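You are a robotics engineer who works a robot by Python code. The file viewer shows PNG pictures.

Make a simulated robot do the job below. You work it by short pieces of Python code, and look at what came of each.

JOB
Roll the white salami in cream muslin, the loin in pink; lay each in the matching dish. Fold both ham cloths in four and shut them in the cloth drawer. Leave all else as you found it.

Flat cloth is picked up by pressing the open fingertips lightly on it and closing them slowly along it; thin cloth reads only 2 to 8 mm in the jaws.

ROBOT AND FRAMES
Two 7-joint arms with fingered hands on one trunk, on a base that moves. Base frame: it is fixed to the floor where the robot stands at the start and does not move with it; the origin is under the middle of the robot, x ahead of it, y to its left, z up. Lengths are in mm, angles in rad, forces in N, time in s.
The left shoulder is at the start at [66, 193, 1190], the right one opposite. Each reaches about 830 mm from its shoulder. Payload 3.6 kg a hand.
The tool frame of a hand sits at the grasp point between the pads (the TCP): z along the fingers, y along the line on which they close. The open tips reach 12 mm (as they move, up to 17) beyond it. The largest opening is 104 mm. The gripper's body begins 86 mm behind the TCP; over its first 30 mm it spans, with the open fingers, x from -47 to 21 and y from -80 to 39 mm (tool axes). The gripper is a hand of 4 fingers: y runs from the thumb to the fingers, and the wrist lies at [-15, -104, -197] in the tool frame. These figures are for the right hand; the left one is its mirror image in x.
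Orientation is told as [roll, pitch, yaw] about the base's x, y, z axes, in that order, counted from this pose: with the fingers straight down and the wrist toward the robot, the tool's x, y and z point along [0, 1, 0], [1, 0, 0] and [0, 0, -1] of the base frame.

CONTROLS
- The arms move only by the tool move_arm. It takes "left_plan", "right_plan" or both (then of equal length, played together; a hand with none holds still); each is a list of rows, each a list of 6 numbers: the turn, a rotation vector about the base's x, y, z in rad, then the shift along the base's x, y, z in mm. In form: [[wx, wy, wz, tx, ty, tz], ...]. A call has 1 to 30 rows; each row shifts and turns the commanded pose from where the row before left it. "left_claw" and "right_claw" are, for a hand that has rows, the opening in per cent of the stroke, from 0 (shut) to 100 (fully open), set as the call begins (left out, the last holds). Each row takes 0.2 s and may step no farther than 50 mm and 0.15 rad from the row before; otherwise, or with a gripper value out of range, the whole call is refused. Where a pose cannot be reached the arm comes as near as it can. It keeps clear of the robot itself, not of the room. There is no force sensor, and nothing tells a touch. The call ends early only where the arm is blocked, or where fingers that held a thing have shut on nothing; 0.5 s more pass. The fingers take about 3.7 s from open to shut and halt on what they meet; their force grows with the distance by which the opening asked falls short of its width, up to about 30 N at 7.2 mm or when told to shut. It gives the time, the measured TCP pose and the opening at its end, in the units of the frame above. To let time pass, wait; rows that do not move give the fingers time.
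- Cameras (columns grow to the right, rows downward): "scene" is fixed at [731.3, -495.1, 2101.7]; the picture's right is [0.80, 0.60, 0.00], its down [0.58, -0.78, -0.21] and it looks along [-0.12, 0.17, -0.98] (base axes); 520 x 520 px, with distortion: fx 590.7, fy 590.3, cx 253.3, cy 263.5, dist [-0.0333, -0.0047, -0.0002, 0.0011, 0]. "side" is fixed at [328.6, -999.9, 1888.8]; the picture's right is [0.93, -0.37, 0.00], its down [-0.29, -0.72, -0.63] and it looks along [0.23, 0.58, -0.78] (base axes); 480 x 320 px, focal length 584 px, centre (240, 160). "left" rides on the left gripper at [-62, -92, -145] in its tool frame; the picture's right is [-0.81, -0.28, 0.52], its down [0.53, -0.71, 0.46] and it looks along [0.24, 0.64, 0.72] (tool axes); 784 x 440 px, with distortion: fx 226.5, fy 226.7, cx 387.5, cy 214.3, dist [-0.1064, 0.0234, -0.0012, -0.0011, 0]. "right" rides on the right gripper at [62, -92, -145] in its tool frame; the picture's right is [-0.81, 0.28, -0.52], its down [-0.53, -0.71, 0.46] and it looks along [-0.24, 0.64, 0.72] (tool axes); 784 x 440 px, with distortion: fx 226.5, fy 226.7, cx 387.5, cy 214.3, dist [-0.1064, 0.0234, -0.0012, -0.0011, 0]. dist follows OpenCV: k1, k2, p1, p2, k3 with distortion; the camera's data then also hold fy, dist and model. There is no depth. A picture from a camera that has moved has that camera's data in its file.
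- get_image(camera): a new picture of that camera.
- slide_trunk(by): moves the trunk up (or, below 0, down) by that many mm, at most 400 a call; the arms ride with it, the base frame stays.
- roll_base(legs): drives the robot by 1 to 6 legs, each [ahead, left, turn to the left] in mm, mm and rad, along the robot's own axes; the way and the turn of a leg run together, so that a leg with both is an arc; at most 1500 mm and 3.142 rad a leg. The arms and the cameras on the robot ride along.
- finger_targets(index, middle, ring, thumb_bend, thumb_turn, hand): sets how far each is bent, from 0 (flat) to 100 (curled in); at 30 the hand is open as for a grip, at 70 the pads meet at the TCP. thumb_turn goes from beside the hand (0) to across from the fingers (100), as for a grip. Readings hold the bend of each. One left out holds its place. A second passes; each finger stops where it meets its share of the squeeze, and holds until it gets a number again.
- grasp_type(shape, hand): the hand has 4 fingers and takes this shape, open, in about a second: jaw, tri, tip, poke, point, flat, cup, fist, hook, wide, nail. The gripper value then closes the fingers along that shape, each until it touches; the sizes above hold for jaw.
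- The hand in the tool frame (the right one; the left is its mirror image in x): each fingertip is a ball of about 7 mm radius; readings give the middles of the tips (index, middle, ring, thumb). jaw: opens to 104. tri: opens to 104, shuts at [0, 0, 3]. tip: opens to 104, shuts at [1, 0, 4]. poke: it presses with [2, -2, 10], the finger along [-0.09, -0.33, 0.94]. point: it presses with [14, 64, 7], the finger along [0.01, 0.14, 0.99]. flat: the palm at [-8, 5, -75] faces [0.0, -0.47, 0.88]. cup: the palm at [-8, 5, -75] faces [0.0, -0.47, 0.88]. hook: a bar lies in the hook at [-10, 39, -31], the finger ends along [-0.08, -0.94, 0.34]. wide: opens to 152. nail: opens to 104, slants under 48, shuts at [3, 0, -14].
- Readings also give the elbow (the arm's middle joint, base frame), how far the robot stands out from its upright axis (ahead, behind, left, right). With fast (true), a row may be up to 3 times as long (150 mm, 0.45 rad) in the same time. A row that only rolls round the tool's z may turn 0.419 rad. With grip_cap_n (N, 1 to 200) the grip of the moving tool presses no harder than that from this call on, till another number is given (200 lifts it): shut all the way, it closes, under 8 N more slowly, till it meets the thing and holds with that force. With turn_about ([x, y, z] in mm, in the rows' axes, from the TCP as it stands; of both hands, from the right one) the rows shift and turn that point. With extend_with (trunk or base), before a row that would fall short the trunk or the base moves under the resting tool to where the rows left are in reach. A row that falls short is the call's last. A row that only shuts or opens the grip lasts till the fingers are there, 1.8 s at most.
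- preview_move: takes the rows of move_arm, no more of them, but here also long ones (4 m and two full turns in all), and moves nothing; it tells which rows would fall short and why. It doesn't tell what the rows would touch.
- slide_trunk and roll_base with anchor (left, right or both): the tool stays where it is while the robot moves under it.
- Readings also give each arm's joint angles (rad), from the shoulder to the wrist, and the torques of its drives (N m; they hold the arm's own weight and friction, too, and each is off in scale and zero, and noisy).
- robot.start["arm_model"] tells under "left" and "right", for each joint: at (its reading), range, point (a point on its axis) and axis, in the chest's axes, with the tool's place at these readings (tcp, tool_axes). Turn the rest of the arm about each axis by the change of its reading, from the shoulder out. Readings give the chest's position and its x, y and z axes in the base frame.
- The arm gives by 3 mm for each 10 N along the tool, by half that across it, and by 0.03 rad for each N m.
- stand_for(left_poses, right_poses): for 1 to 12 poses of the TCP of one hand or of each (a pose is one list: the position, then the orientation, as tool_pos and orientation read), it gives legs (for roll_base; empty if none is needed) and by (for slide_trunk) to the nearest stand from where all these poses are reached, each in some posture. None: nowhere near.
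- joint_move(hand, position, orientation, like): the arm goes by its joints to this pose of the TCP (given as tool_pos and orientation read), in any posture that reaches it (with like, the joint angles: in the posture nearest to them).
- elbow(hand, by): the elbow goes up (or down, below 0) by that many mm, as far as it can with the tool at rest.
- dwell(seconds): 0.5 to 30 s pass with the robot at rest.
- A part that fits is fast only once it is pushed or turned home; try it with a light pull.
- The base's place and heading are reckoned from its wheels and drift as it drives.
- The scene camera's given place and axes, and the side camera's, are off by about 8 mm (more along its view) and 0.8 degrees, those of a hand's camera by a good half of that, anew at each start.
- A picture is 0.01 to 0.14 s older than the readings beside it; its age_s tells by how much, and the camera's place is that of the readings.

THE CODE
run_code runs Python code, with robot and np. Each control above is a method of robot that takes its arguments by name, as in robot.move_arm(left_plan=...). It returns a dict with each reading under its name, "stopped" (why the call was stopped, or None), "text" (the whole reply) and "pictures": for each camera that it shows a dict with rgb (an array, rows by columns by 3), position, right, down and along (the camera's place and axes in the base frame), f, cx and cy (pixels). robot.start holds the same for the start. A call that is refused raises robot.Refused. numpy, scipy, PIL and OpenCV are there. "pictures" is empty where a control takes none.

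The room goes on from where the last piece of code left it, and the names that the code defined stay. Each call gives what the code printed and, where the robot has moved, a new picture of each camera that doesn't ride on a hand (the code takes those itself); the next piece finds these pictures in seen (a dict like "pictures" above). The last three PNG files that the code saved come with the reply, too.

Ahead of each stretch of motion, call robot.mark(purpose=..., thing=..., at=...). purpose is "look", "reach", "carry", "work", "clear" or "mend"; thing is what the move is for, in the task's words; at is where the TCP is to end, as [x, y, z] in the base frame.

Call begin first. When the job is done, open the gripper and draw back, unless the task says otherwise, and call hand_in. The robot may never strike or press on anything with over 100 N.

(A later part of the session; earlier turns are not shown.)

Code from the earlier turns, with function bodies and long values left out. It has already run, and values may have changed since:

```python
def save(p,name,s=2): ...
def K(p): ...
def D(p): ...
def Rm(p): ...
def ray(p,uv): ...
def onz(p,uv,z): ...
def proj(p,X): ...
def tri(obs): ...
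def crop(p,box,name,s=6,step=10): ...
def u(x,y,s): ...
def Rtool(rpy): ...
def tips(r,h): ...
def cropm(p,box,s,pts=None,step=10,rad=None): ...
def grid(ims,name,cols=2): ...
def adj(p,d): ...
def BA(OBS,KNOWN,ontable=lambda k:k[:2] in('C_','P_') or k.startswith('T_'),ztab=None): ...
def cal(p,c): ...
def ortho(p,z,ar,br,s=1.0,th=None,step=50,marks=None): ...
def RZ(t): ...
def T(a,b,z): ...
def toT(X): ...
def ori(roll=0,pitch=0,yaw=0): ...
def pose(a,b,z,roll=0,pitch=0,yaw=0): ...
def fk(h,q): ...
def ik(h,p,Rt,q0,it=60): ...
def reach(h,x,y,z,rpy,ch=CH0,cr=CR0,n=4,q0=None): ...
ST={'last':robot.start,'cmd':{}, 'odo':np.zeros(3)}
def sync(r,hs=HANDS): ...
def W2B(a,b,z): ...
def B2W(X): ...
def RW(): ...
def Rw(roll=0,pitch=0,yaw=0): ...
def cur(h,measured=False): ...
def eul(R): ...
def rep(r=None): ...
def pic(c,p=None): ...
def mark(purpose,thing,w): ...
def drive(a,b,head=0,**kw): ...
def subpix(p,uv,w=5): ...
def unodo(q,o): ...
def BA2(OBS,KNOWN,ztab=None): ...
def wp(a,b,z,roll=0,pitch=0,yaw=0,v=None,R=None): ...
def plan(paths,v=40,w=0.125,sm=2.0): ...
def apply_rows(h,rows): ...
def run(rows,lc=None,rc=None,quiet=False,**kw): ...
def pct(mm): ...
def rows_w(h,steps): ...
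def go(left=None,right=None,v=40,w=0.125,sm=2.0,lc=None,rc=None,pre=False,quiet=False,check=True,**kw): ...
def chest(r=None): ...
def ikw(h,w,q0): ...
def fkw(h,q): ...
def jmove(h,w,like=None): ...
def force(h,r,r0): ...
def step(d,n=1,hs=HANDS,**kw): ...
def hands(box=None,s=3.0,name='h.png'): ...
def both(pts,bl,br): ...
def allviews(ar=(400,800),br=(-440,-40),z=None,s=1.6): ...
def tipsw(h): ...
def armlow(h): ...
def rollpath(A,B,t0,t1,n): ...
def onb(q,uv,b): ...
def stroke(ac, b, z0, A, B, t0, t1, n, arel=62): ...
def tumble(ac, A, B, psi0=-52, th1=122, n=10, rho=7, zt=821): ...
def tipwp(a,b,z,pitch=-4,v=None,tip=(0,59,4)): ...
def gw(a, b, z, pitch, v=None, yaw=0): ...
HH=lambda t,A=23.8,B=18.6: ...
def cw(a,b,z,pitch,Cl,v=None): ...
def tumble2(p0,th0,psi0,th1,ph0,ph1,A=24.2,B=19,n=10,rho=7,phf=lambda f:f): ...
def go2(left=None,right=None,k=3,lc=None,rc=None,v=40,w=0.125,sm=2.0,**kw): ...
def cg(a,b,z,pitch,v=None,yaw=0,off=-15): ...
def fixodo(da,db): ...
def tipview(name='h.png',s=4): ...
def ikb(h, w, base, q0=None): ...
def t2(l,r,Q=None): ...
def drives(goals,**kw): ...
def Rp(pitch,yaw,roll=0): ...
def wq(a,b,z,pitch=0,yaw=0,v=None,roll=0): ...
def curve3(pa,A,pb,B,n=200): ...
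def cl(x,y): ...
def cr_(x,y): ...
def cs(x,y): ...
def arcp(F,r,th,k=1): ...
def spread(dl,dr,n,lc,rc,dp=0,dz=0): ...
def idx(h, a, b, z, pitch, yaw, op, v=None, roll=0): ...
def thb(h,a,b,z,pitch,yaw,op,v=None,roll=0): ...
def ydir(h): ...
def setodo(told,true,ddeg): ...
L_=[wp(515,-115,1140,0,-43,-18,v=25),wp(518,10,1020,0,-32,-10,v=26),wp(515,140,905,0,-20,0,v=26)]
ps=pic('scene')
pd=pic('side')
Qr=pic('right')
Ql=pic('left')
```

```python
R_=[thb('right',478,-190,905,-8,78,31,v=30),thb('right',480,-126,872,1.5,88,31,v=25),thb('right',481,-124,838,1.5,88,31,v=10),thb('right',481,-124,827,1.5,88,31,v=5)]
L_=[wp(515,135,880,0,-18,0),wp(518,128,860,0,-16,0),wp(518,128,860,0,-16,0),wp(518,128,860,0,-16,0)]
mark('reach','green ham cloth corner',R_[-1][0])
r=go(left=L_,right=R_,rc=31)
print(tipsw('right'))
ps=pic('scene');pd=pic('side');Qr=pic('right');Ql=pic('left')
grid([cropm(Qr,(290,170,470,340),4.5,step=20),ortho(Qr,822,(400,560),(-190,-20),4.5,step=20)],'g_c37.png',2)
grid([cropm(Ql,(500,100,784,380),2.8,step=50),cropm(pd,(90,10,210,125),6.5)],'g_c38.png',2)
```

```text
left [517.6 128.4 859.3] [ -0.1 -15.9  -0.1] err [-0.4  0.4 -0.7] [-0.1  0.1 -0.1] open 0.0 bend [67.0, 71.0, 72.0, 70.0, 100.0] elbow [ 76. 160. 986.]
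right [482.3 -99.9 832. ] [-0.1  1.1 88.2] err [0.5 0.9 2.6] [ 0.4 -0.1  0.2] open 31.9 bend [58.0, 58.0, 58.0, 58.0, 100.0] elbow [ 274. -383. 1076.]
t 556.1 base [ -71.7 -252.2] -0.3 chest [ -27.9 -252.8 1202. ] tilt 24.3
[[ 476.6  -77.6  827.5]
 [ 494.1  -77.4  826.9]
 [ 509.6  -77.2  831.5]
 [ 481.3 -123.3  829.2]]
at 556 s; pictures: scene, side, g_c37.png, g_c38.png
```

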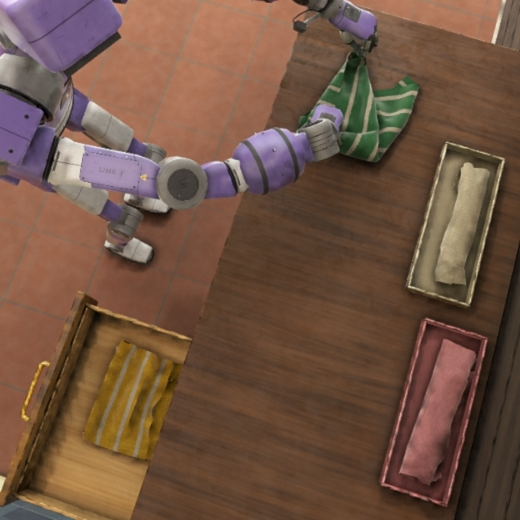

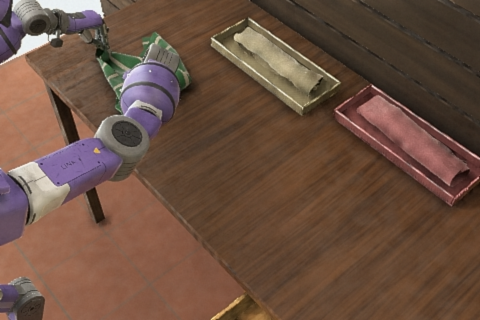

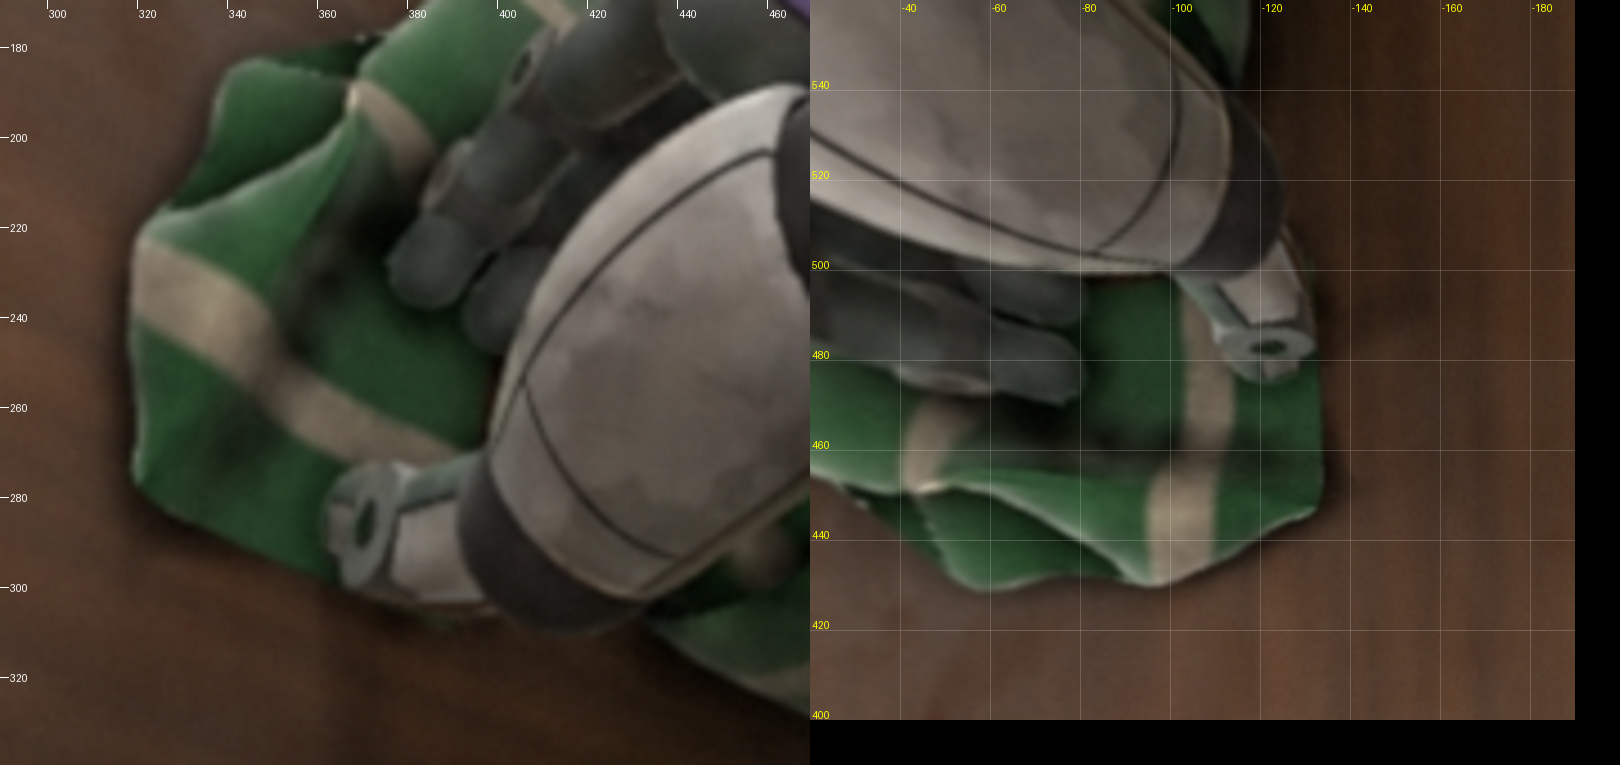

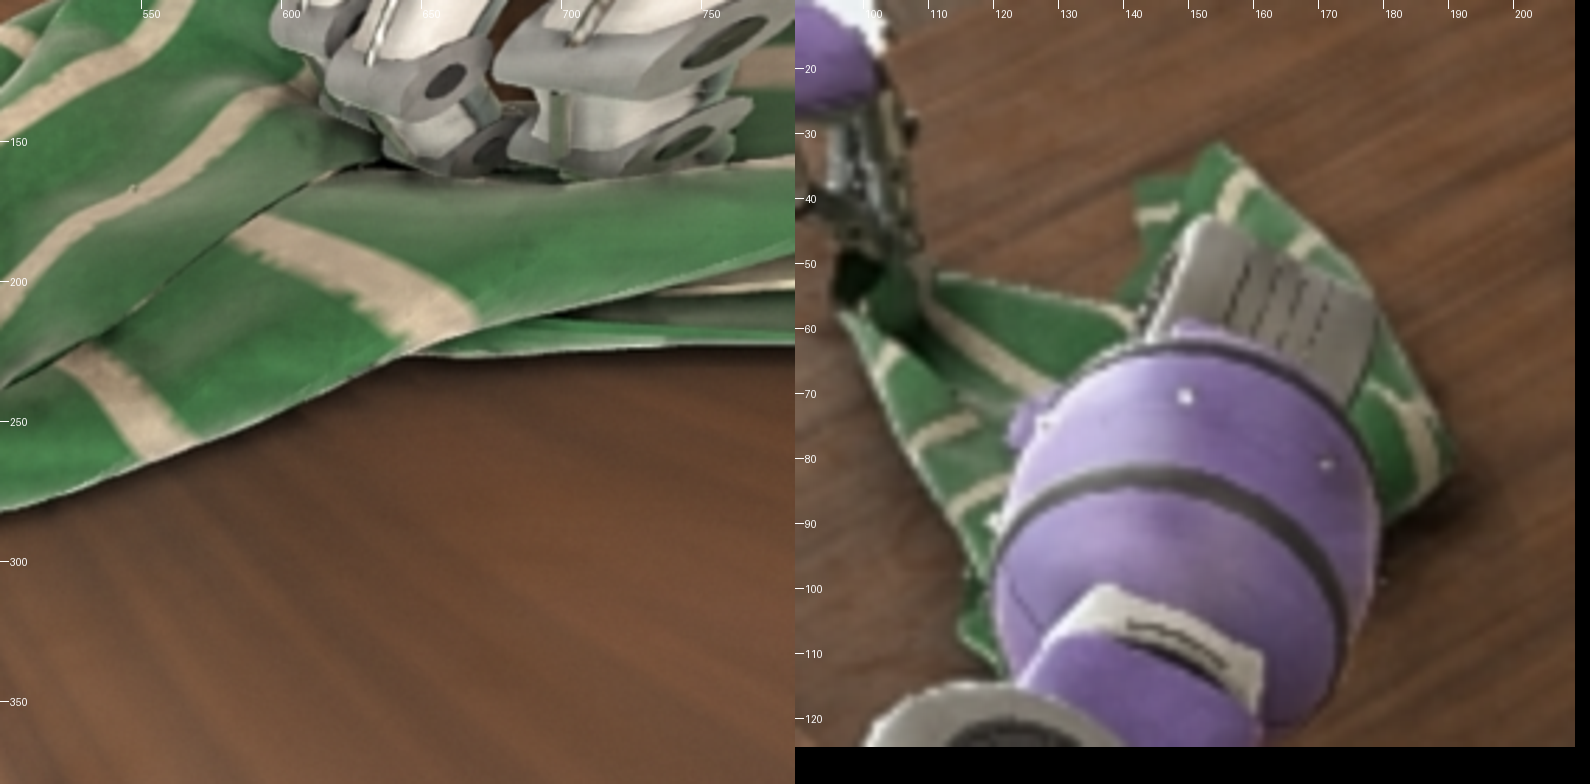

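```python
r=run({'right':[[0.]*6]*9},rc=0)
mark('carry','green ham cloth corner',(475,-125,868))
r=go(right=[wp(482,-102,842,0,1,88,v=5),wp(474,-128,868,0,-2,82,v=12)])
ps=pic('scene');pd=pic('side');Qr=pic('right');Ql=pic('left')
grid([cropm(Qr,(290,170,470,340),4.5,step=20),cropm(Ql,(500,30,784,310),2.8,step=50)],'g_c39.png',2)
```

```text
left [517.7 128.4 859.5] [ -0.1 -15.9  -0.1] err [-0.3  0.4 -0.5] [-0.1  0.1 -0.1] open 0.0 bend [67.0, 71.0, 72.0, 70.0, 100.0] elbow [ 76. 160. 986.]
right [ 483.2 -100.4  832.8] [-0.2  1.2 88.1] err [1.4 0.4 3.4] [ 0.3 -0.2  0.1] open 0.0 bend [67.0, 72.0, 72.0, 70.0, 100.0] elbow [ 274. -382. 1077.]
t 559.8 base [ -71.6 -252.2] -0.3 chest [ -27.8 -252.8 1202. ] tilt 24.3
left [518.1 128.5 859.3] [ -0.1 -15.9  -0.1] err [ 0.1  0.5 -0.7] [-0.1  0.1 -0.1] open 0.0 bend [67.0, 71.0, 72.0, 70.0, 100.0] elbow [ 76. 160. 986.]
right [ 474.4 -129.   867.2] [ 0.  -1.8 82.2] err [ 0.4 -1.  -0.8] [-0.2  0.   0.2] open 0.0 bend [68.0, 72.0, 71.0, 70.0, 100.0] elbow [ 285. -458. 1087.]
t 561.9 base [ -71.6 -252.2] -0.3 chest [ -27.1 -252.6 1201.5] tilt 24.3
at 562 s; pictures: scene, side, g_c39.png
```

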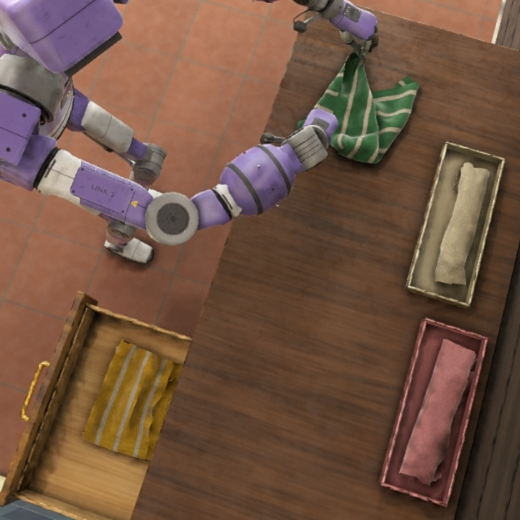

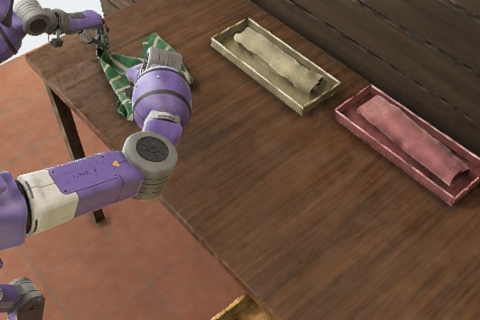

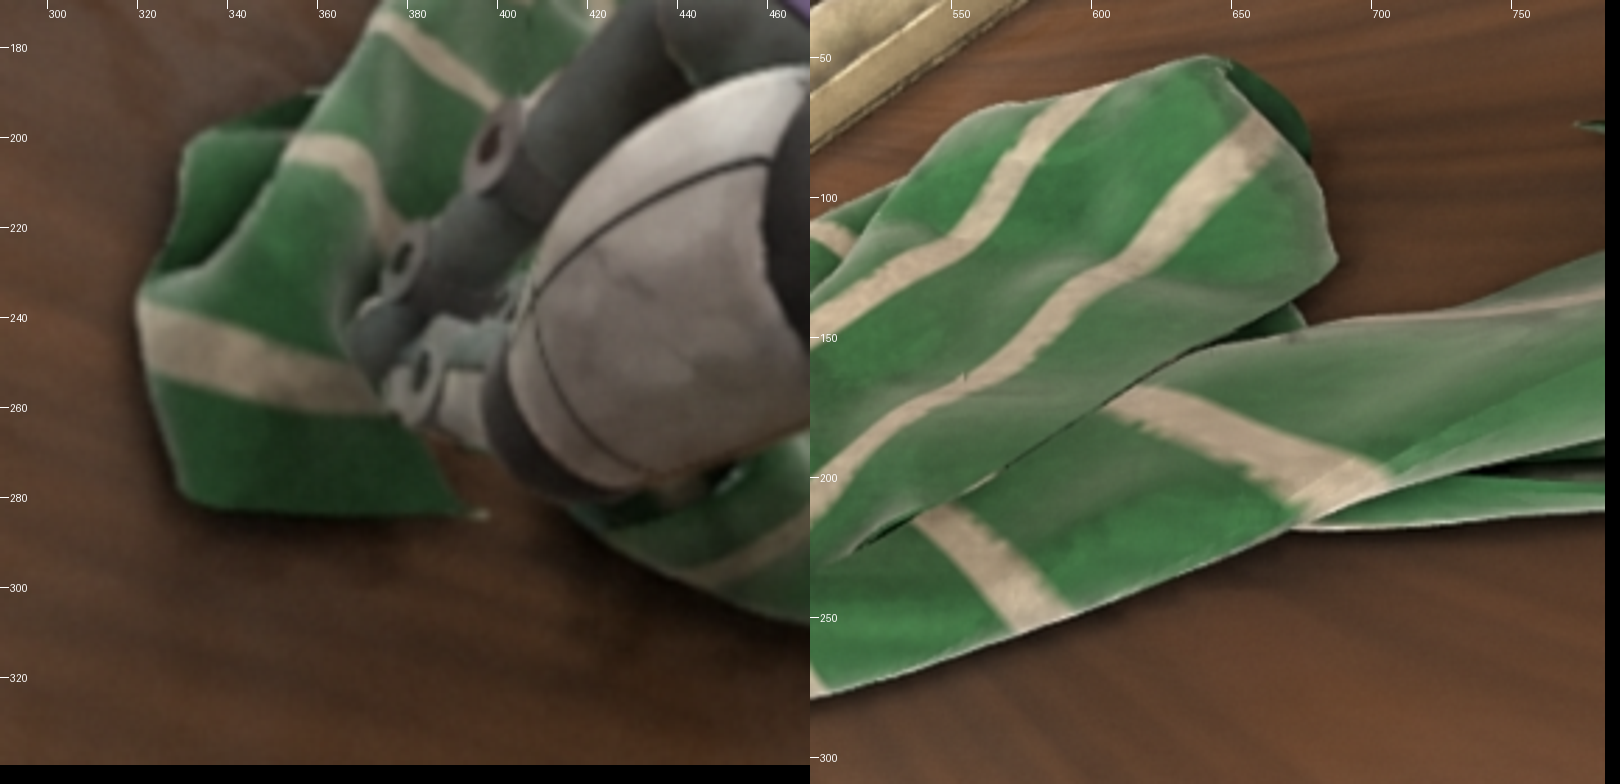

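```python
L_=[wp(560,90,905,0,-24,-8,v=25),wp(635,-5,905,0,-30,-20,v=25),wp(655,-45,885,0,-30,-22,v=20)]
R_=[wp(468,-165,875,0,-4,72),wp(458,-225,875,0,-6,55),wp(455,-250,872,0,-6,45)]
mark('work','green ham cloth',L_[-1][0])
r=go(left=L_,right=R_)
ps=pic('scene');pd=pic('side');Qr=pic('right');Ql=pic('left')
grid([ortho(ps,825,(370,740),(-280,200),1.9,step=50),ortho(Qr,825,(370,740),(-280,200),1.9,step=50)],'g_o40.png',2)
cropm(Ql,(100,50,700,440),2.2,step=50).save('g_c41.png')
```

```text
left [655.4 -44.4 884.2] [  0.1 -29.9 -21.8] err [ 0.4  0.6 -0.8] [0.1 0.  0.2] open 0.0 bend [68.0, 71.0, 72.0, 70.0, 100.0] elbow [197.  69. 995.]
right [ 455.4 -250.4  870.7] [-0.1 -6.3 45. ] err [ 0.4 -0.4 -1.3] [ 0.1 -0.3  0. ] open 0.0 bend [70.0, 71.0, 71.0, 68.0, 100.0] elbow [ 235. -601. 1075.]
t 565.3 base [ -71.6 -252.2] -0.3 chest [ -27.1 -252.6 1201.6] tilt 24.3
at 565 s; pictures: scene, side, g_o40.png, g_c41.png
```

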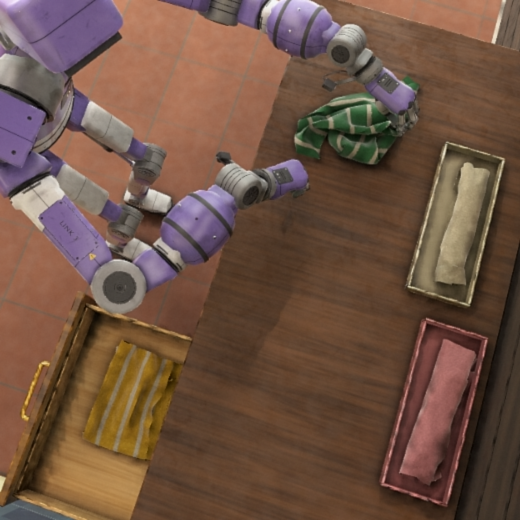

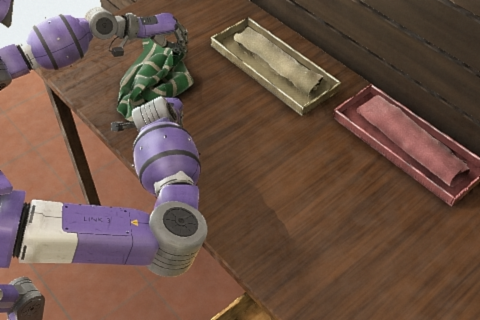

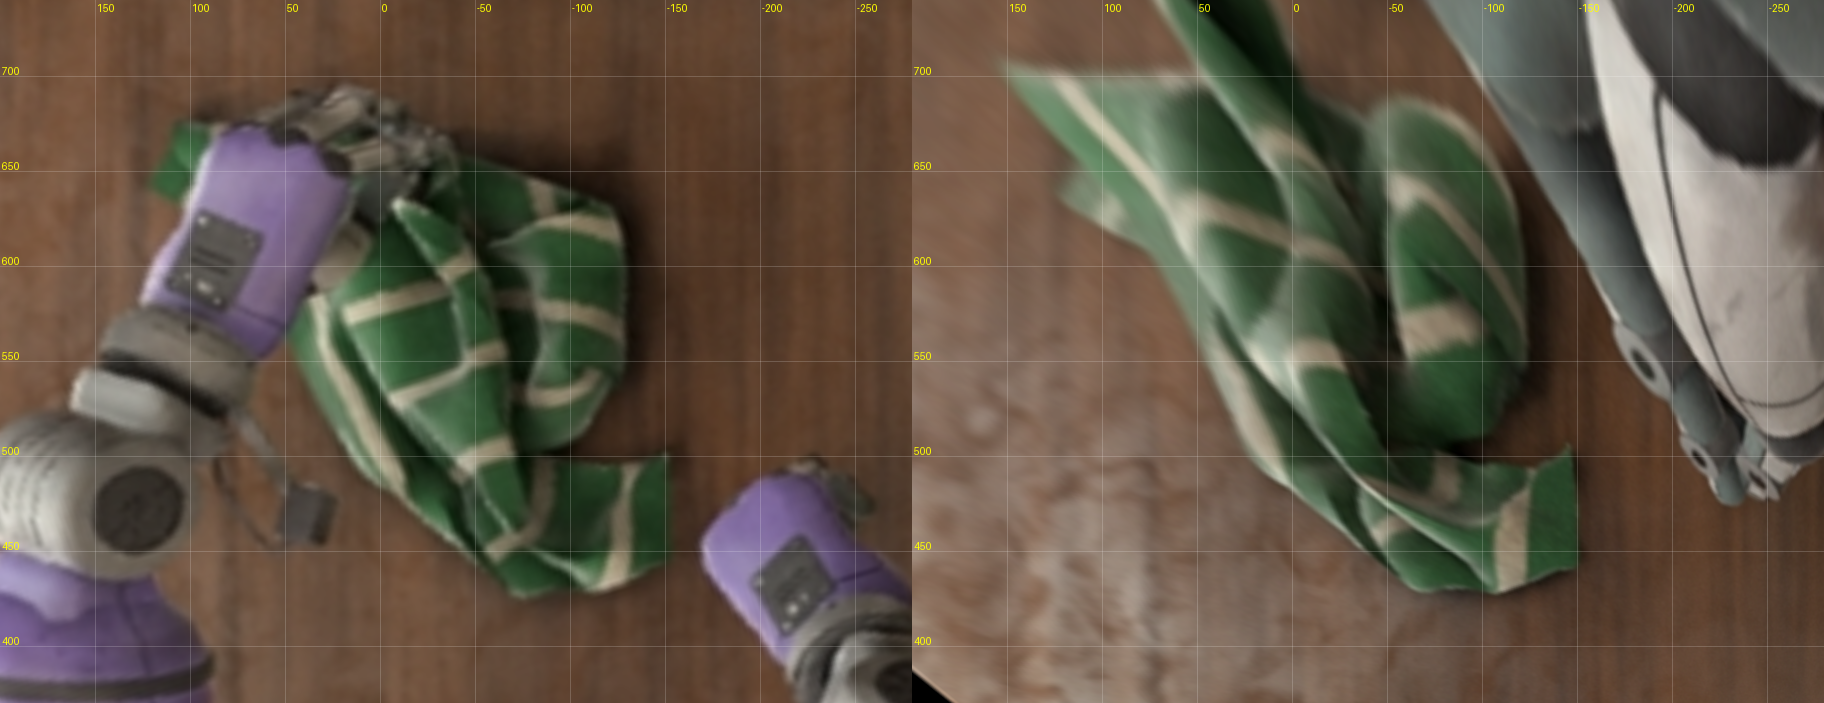

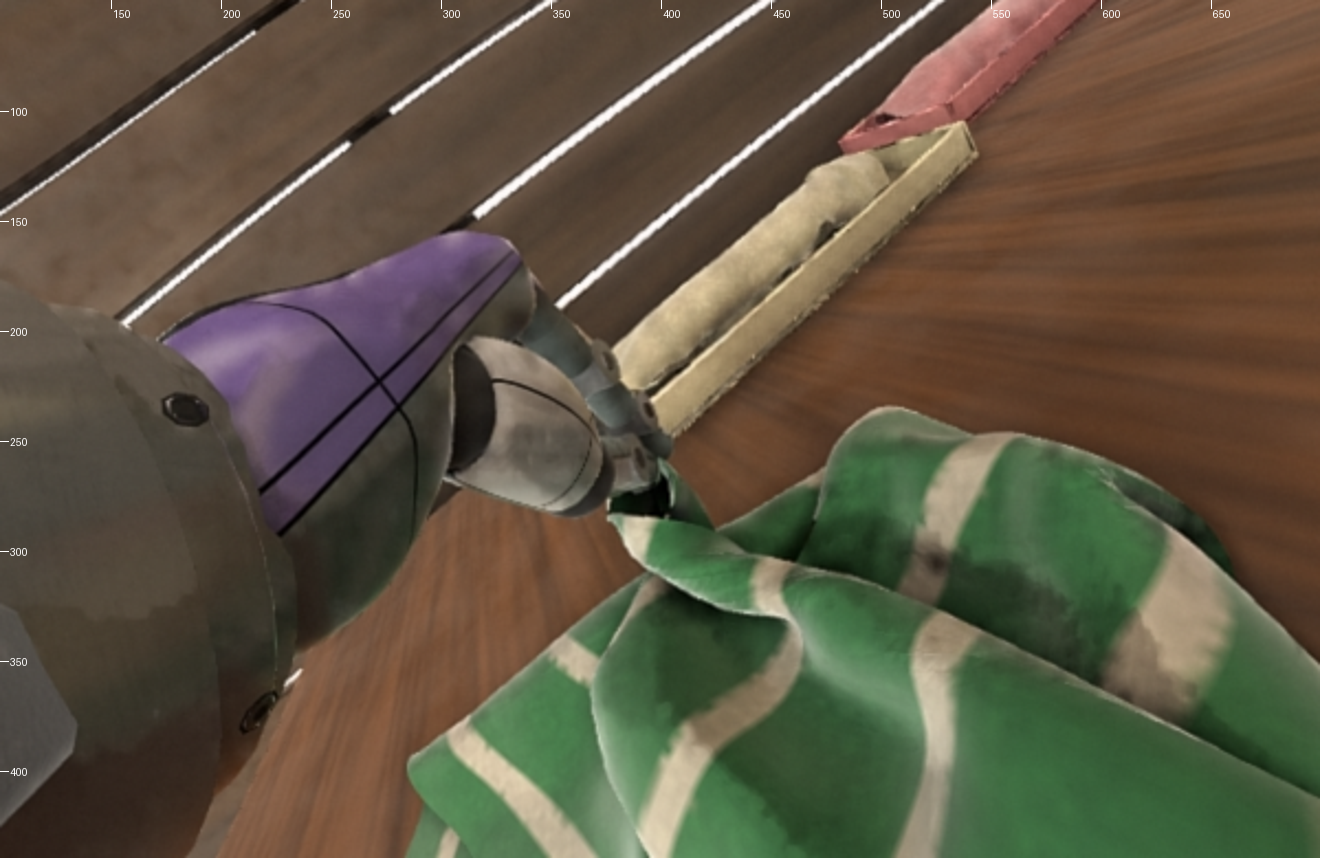

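```python
mark('clear','green ham cloth',(650,-40,880))
r=run({'left':rows_w('left',[(0,0,-3)]*3+[(0,0,0)]*2),'right':[[0.]*6]*5},lc=55,rc=38,quiet=True) if False else None
L_=[wp(655,-45,876,0,-30,-22,v=3),wp(650,-25,915,0,-30,-22,v=20),thb('left',600,110,905,-28,-25,55,v=28),thb('left',615,120,880,-28,-25,55,v=15)]
R_=[wp(458,-225,876,0,-5,55),thb('right',476,-165,868,0,82,38),thb('right',480,-146,845,2,88,38),thb('right',480,-146,836,2,88,38,v=6)]
mark('mend','green ham cloth corner',R_[-1][0])
r=go(left=L_,right=R_,lc=55,rc=38)
ps=pic('scene');pd=pic('side');Qr=pic('right');Ql=pic('left')
print(tipsw('right'))
grid([ortho(Ql,822,(560,720),(20,180),4.5,step=20),ortho(Qr,822,(400,560),(-200,-30),4.5,step=20)],'g_o42.png',2)
grid([cropm(Ql,(330,130,560,340),3.6,step=20),cropm(Qr,(290,170,470,340),4.5,step=20)],'g_c43.png',2)
```

```text
left [642.6 107.8 898.3] [ -0.1 -28.3 -25.1] err [ 0.4  0.5 -1.1] [-0.2 -0.2 -0.1] open 56.7 bend [48.0, 48.0, 48.0, 49.0, 100.0] elbow [ 207.  109. 1041.]
right [ 481.1 -119.5  836.9] [ 0.1  1.7 88. ] err [ 0.2 -0.3 -1.2] [0.3 0.1 0. ] open 40.2 bend [55.0, 55.0, 55.0, 54.0, 100.0] elbow [ 282. -411. 1085.]
t 569.0 base [ -71.7 -252.2] -0.3 chest [ -27.3 -252.6 1201.9] tilt 24.3
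[[ 476.2  -94.1  832.6]
 [ 493.6  -92.5  832.1]
 [ 508.4  -92.5  835.3]
 [ 480.3 -146.5  834.7]]
at 569 s; pictures: scene, side, g_o42.png, g_c43.png
```

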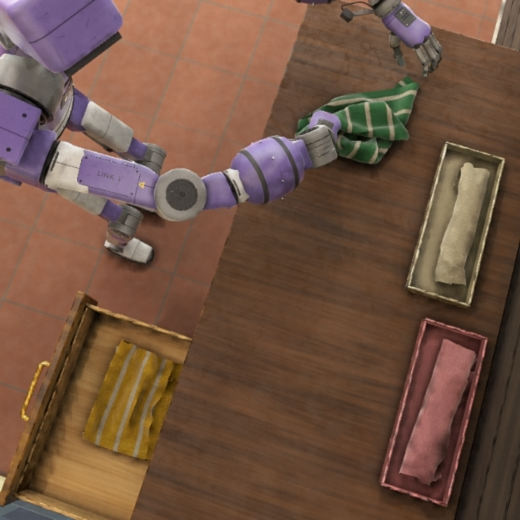

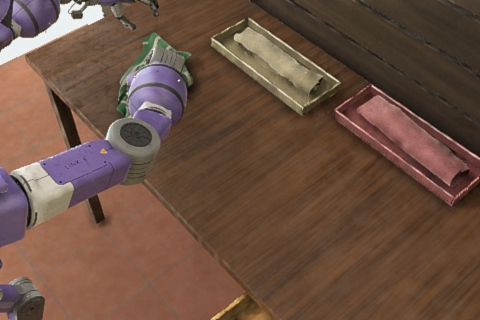

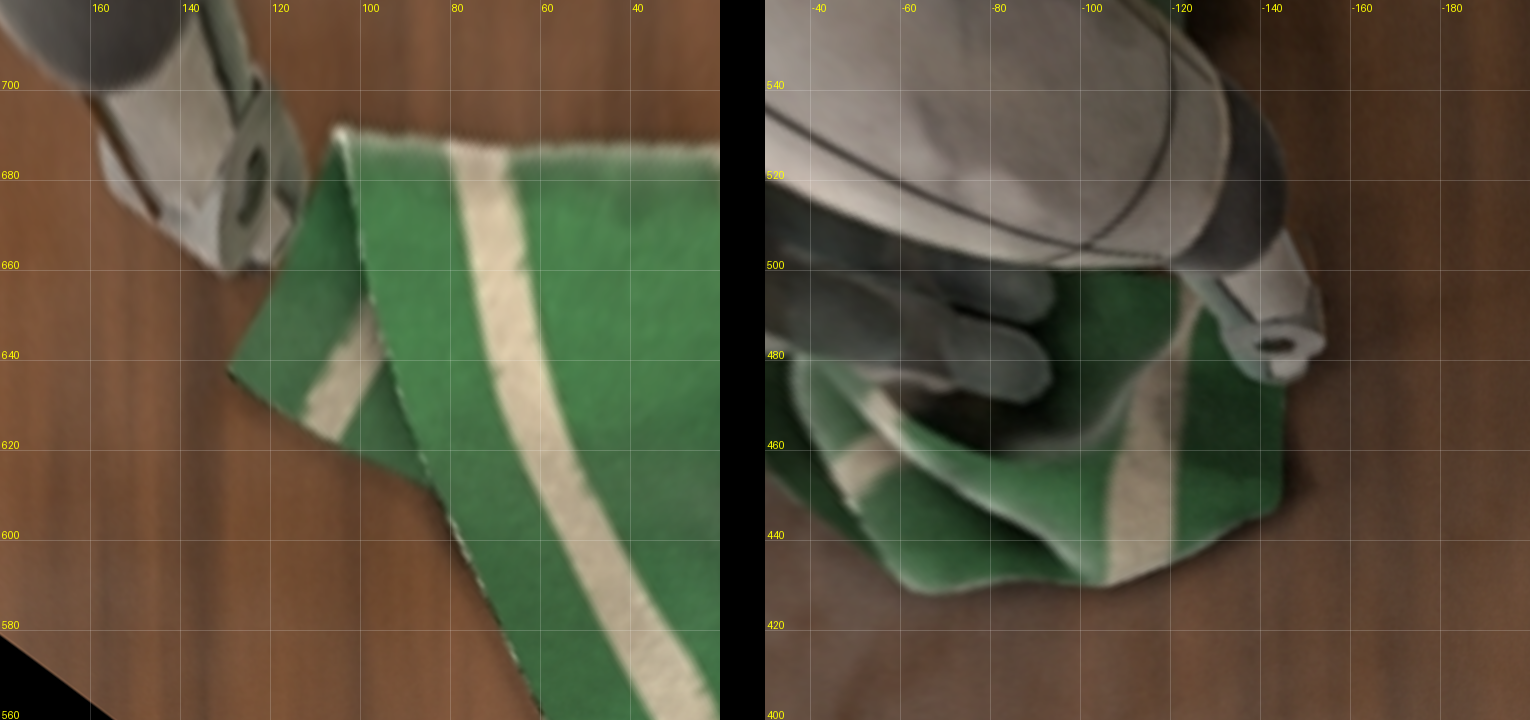

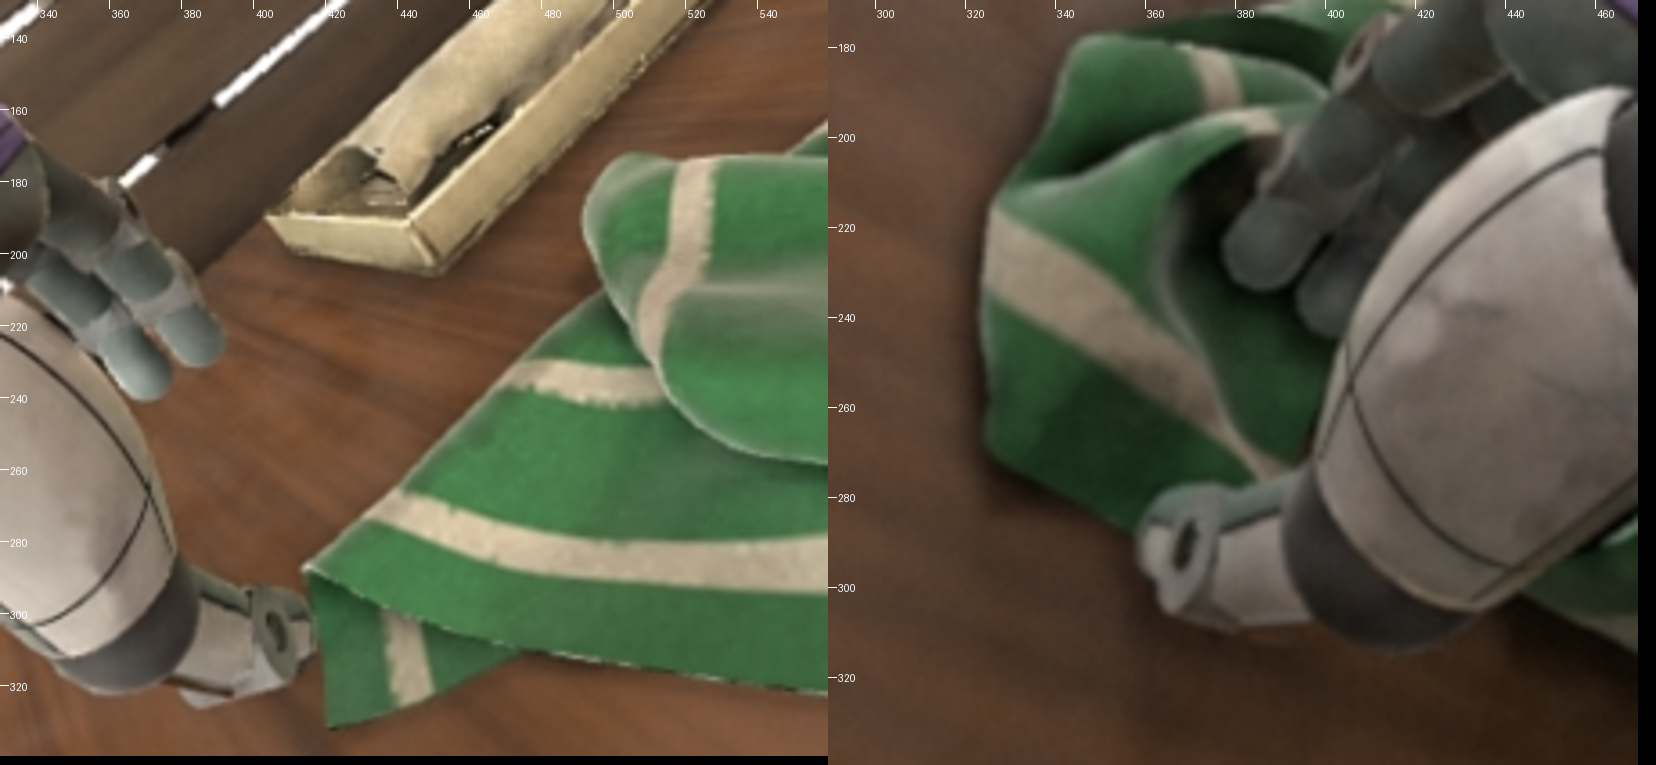

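```python
L_=[thb('left',636,118,845,-30,-25,55,v=14),thb('left',641,116,833,-30,-25,55,v=8),thb('left',641,116,827.6,-30,-25,55,v=4)]
R_=[thb('right',480,-142,835,2,88,38),thb('right',480,-140,830,2,88,38),thb('right',480,-140,826.8,2,88,38)]
mark('reach','green ham cloth corners',L_[-1][0])
r=go(left=L_,right=R_)
Qr=pic('right');Ql=pic('left')
print(tipsw('right'),tipsw('left'))
grid([ortho(Ql,822,(560,720),(20,180),4.5,step=20),ortho(Qr,822,(400,560),(-200,-30),4.5,step=20)],'g_o44.png',2)
```

```text
8 rows: left hand would fall short: row 4, 5, 6 (row 4: the arm is stretched; short by 3.0 mm and 0.0 rad; the last pose is in reach with the trunk moved by -150.0 mm; with extend_with the robot looks for a place from which the rows are in reach)
Traceback (most recent call last):
  File "code194", line 4, in <module>
    r=go(left=L_,right=R_)
  File "code19", line 18, in go
    if 'every row is in reach' not in txt: print(N,'rows:',txt);raise RuntimeError('preview says short; nothing moved')
                                                                ^^^^^^^^^^^^^^^^^^^^^^^^^^^^^^^^^^^^^^^^^^^^^^^^^^^^^^^
RuntimeError: preview says short; nothing moved
at 569 s; pictures: scene, side
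```

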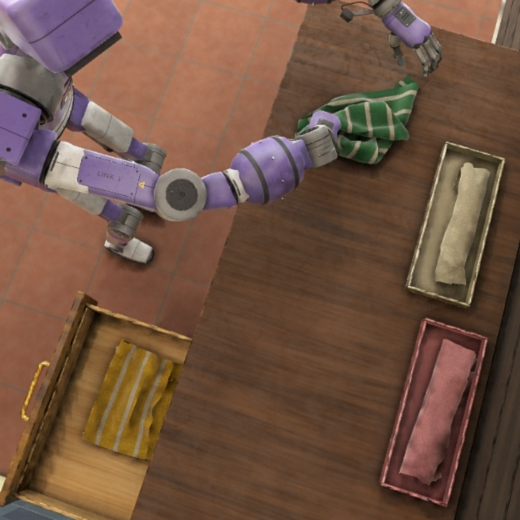

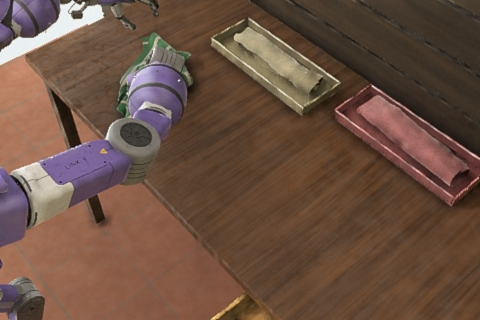

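```python
L_=[thb('left',636,118,845,-32,-8,55,v=14),thb('left',641,116,833,-33,-4,55,v=8),thb('left',641,116,827.6,-33,-4,55,v=4)]
r=go(left=L_,right=R_)
Qr=pic('right');Ql=pic('left')
print(tipsw('right'),tipsw('left'))
grid([ortho(Ql,822,(560,720),(20,180),4.5,step=20),ortho(Qr,822,(400,560),(-200,-30),4.5,step=20)],'g_o45.png',2)
```

```text
left [668.5 114.9 850.6] [ -0.1 -32.8  -4. ] err [-0.7  0.9  1.1] [-0.1  0.2 -0.1] open 55.6 bend [48.0, 48.0, 48.0, 50.0, 100.0] elbow [ 197.   84. 1006.]
right [ 481.5 -113.1  832. ] [-0.1  1.2 88. ] err [0.5 0.  3.1] [ 0.8 -0.1  0. ] open 38.9 bend [56.0, 56.0, 55.0, 54.0, 100.0] elbow [ 280. -401. 1083.]
t 571.1 base [ -71.6 -252.2] -0.3 chest [ -28.3 -253.1 1202.1] tilt 24.3
[[ 476.5  -87.7  827.9]
 [ 492.6  -87.3  827.5]
 [ 509.8  -86.5  831.4]
 [ 480.6 -140.1  829.6]] [[700.2 107.  866.6]
 [701.9 123.7 866.8]
 [700.2 139.7 869.3]
 [640.4 117.  829.6]]
at 571 s; pictures: scene, side, g_o45.png
```

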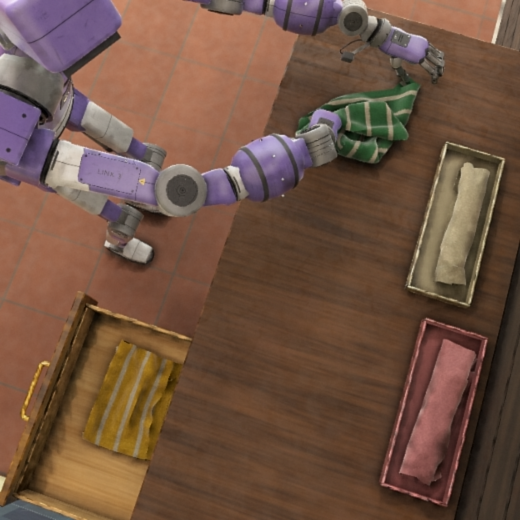

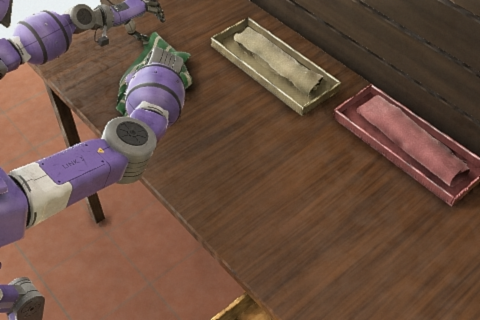

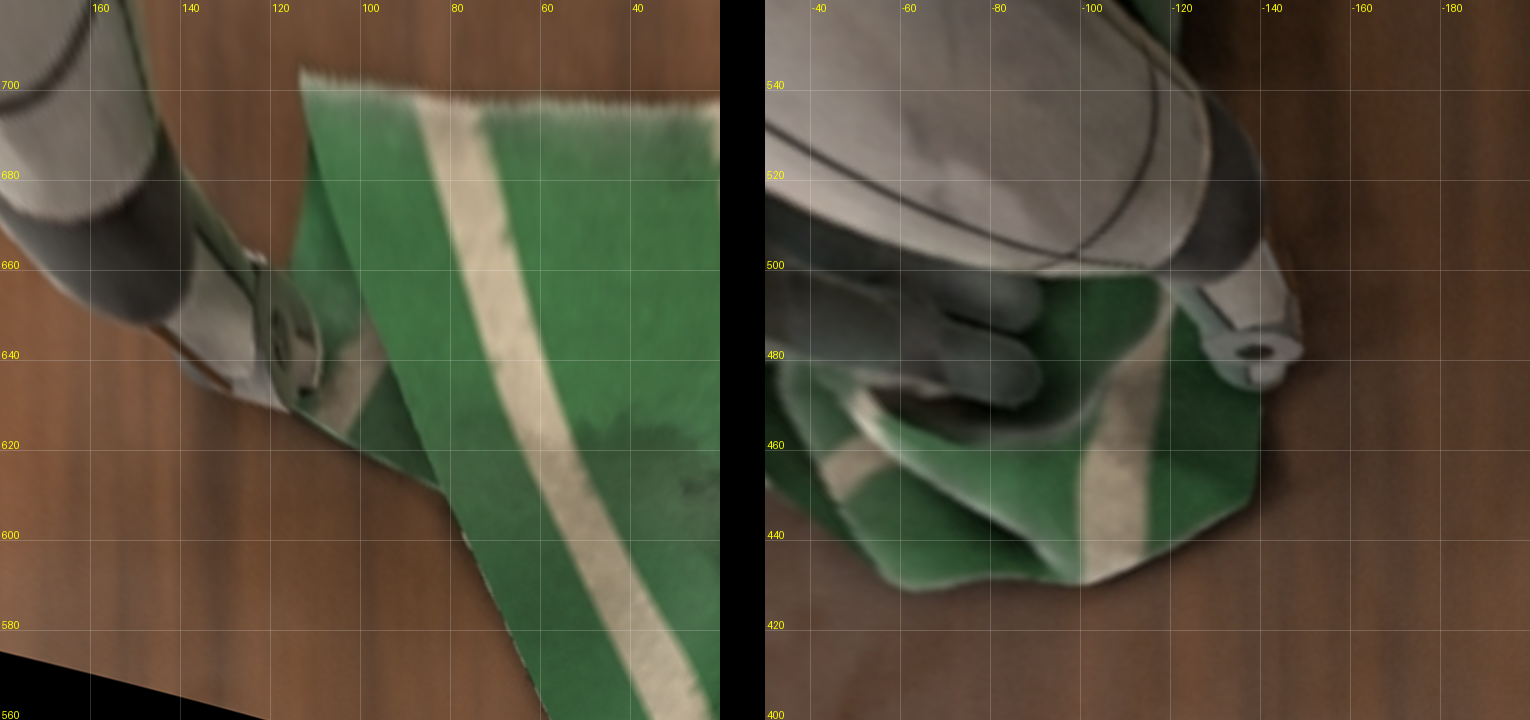

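```python
mark('work','green ham cloth corners',(575,148,850))
rowsL=plan({'left':[thb('left',548,150,828,-33,-10,55,v=12)]},40,0.125,2.0)['left']
print(len(rowsL))
r=run({'left':rowsL,'right':[[0.]*6]*len(rowsL)},rc=0)
Qr=pic('right');Ql=pic('left');ps=pic('scene')
print(tipsw('right'),tipsw('left'))
grid([ortho(Ql,822,(510,700),(20,200),4.2,step=20),cropm(Qr,(310,190,440,320),6,step=20)],'g_o46.png',2)
```

```text
11
left [576.7 145.6 852.6] [ -0.3 -33.1  -9.5] err [0.9 0.5 2.7] [-0.3 -0.1  0.3] open 58.1 bend [48.0, 48.0, 48.0, 47.0, 100.0] elbow [103. 148. 988.]
right [ 481.2 -113.1  832.1] [-0.   1.6 88. ] err [0.3 0.  3.2] [ 0.4 -0.   0. ] open 0.0 bend [68.0, 72.0, 72.0, 71.0, 100.0] elbow [ 280. -401. 1083.]
t 573.9 base [ -71.6 -252.2] -0.3 chest [ -28.1 -253.1 1201.9] tilt 24.3
[[ 475.5 -110.   827. ]
 [ 494.  -111.5  829.9]
 [ 509.4 -114.   831.9]
 [ 480.8 -122.4  828.3]] [[607.4 134.7 868.8]
 [610.8 151.1 869. ]
 [610.6 167.2 871.4]
 [547.1 150.2 830.2]]
at 574 s; pictures: scene, side, g_o46.png
```

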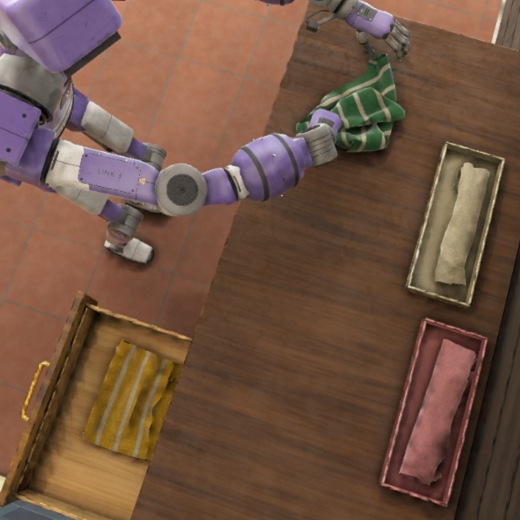

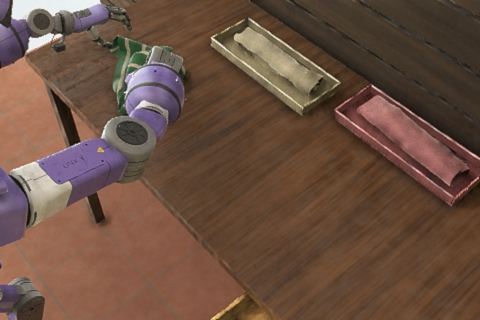

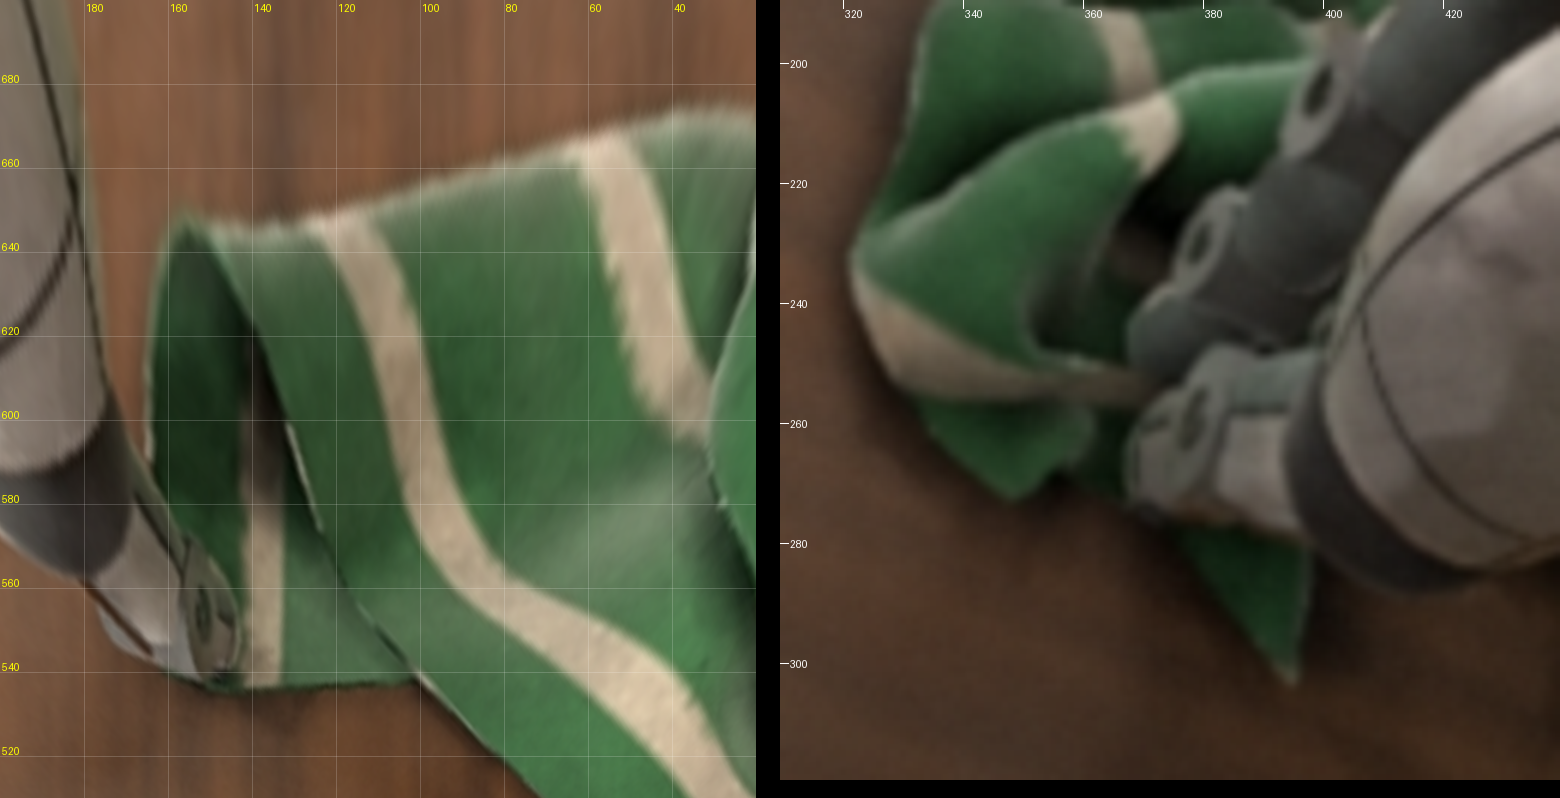

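```python
pd=pic('side')
grid([cropm(Ql,(340,200,520,360),5,step=20),cropm(ps,(350,35,420,105),11)],'g_c47.png',2)
cropm(pd,(95,20,165,85),12).save('g_c48.png')
print(toT(Ql['position']))
```

```text
[412.9 109.5 923.9]
at 574 s; pictures: g_c47.png, g_c48.png
```

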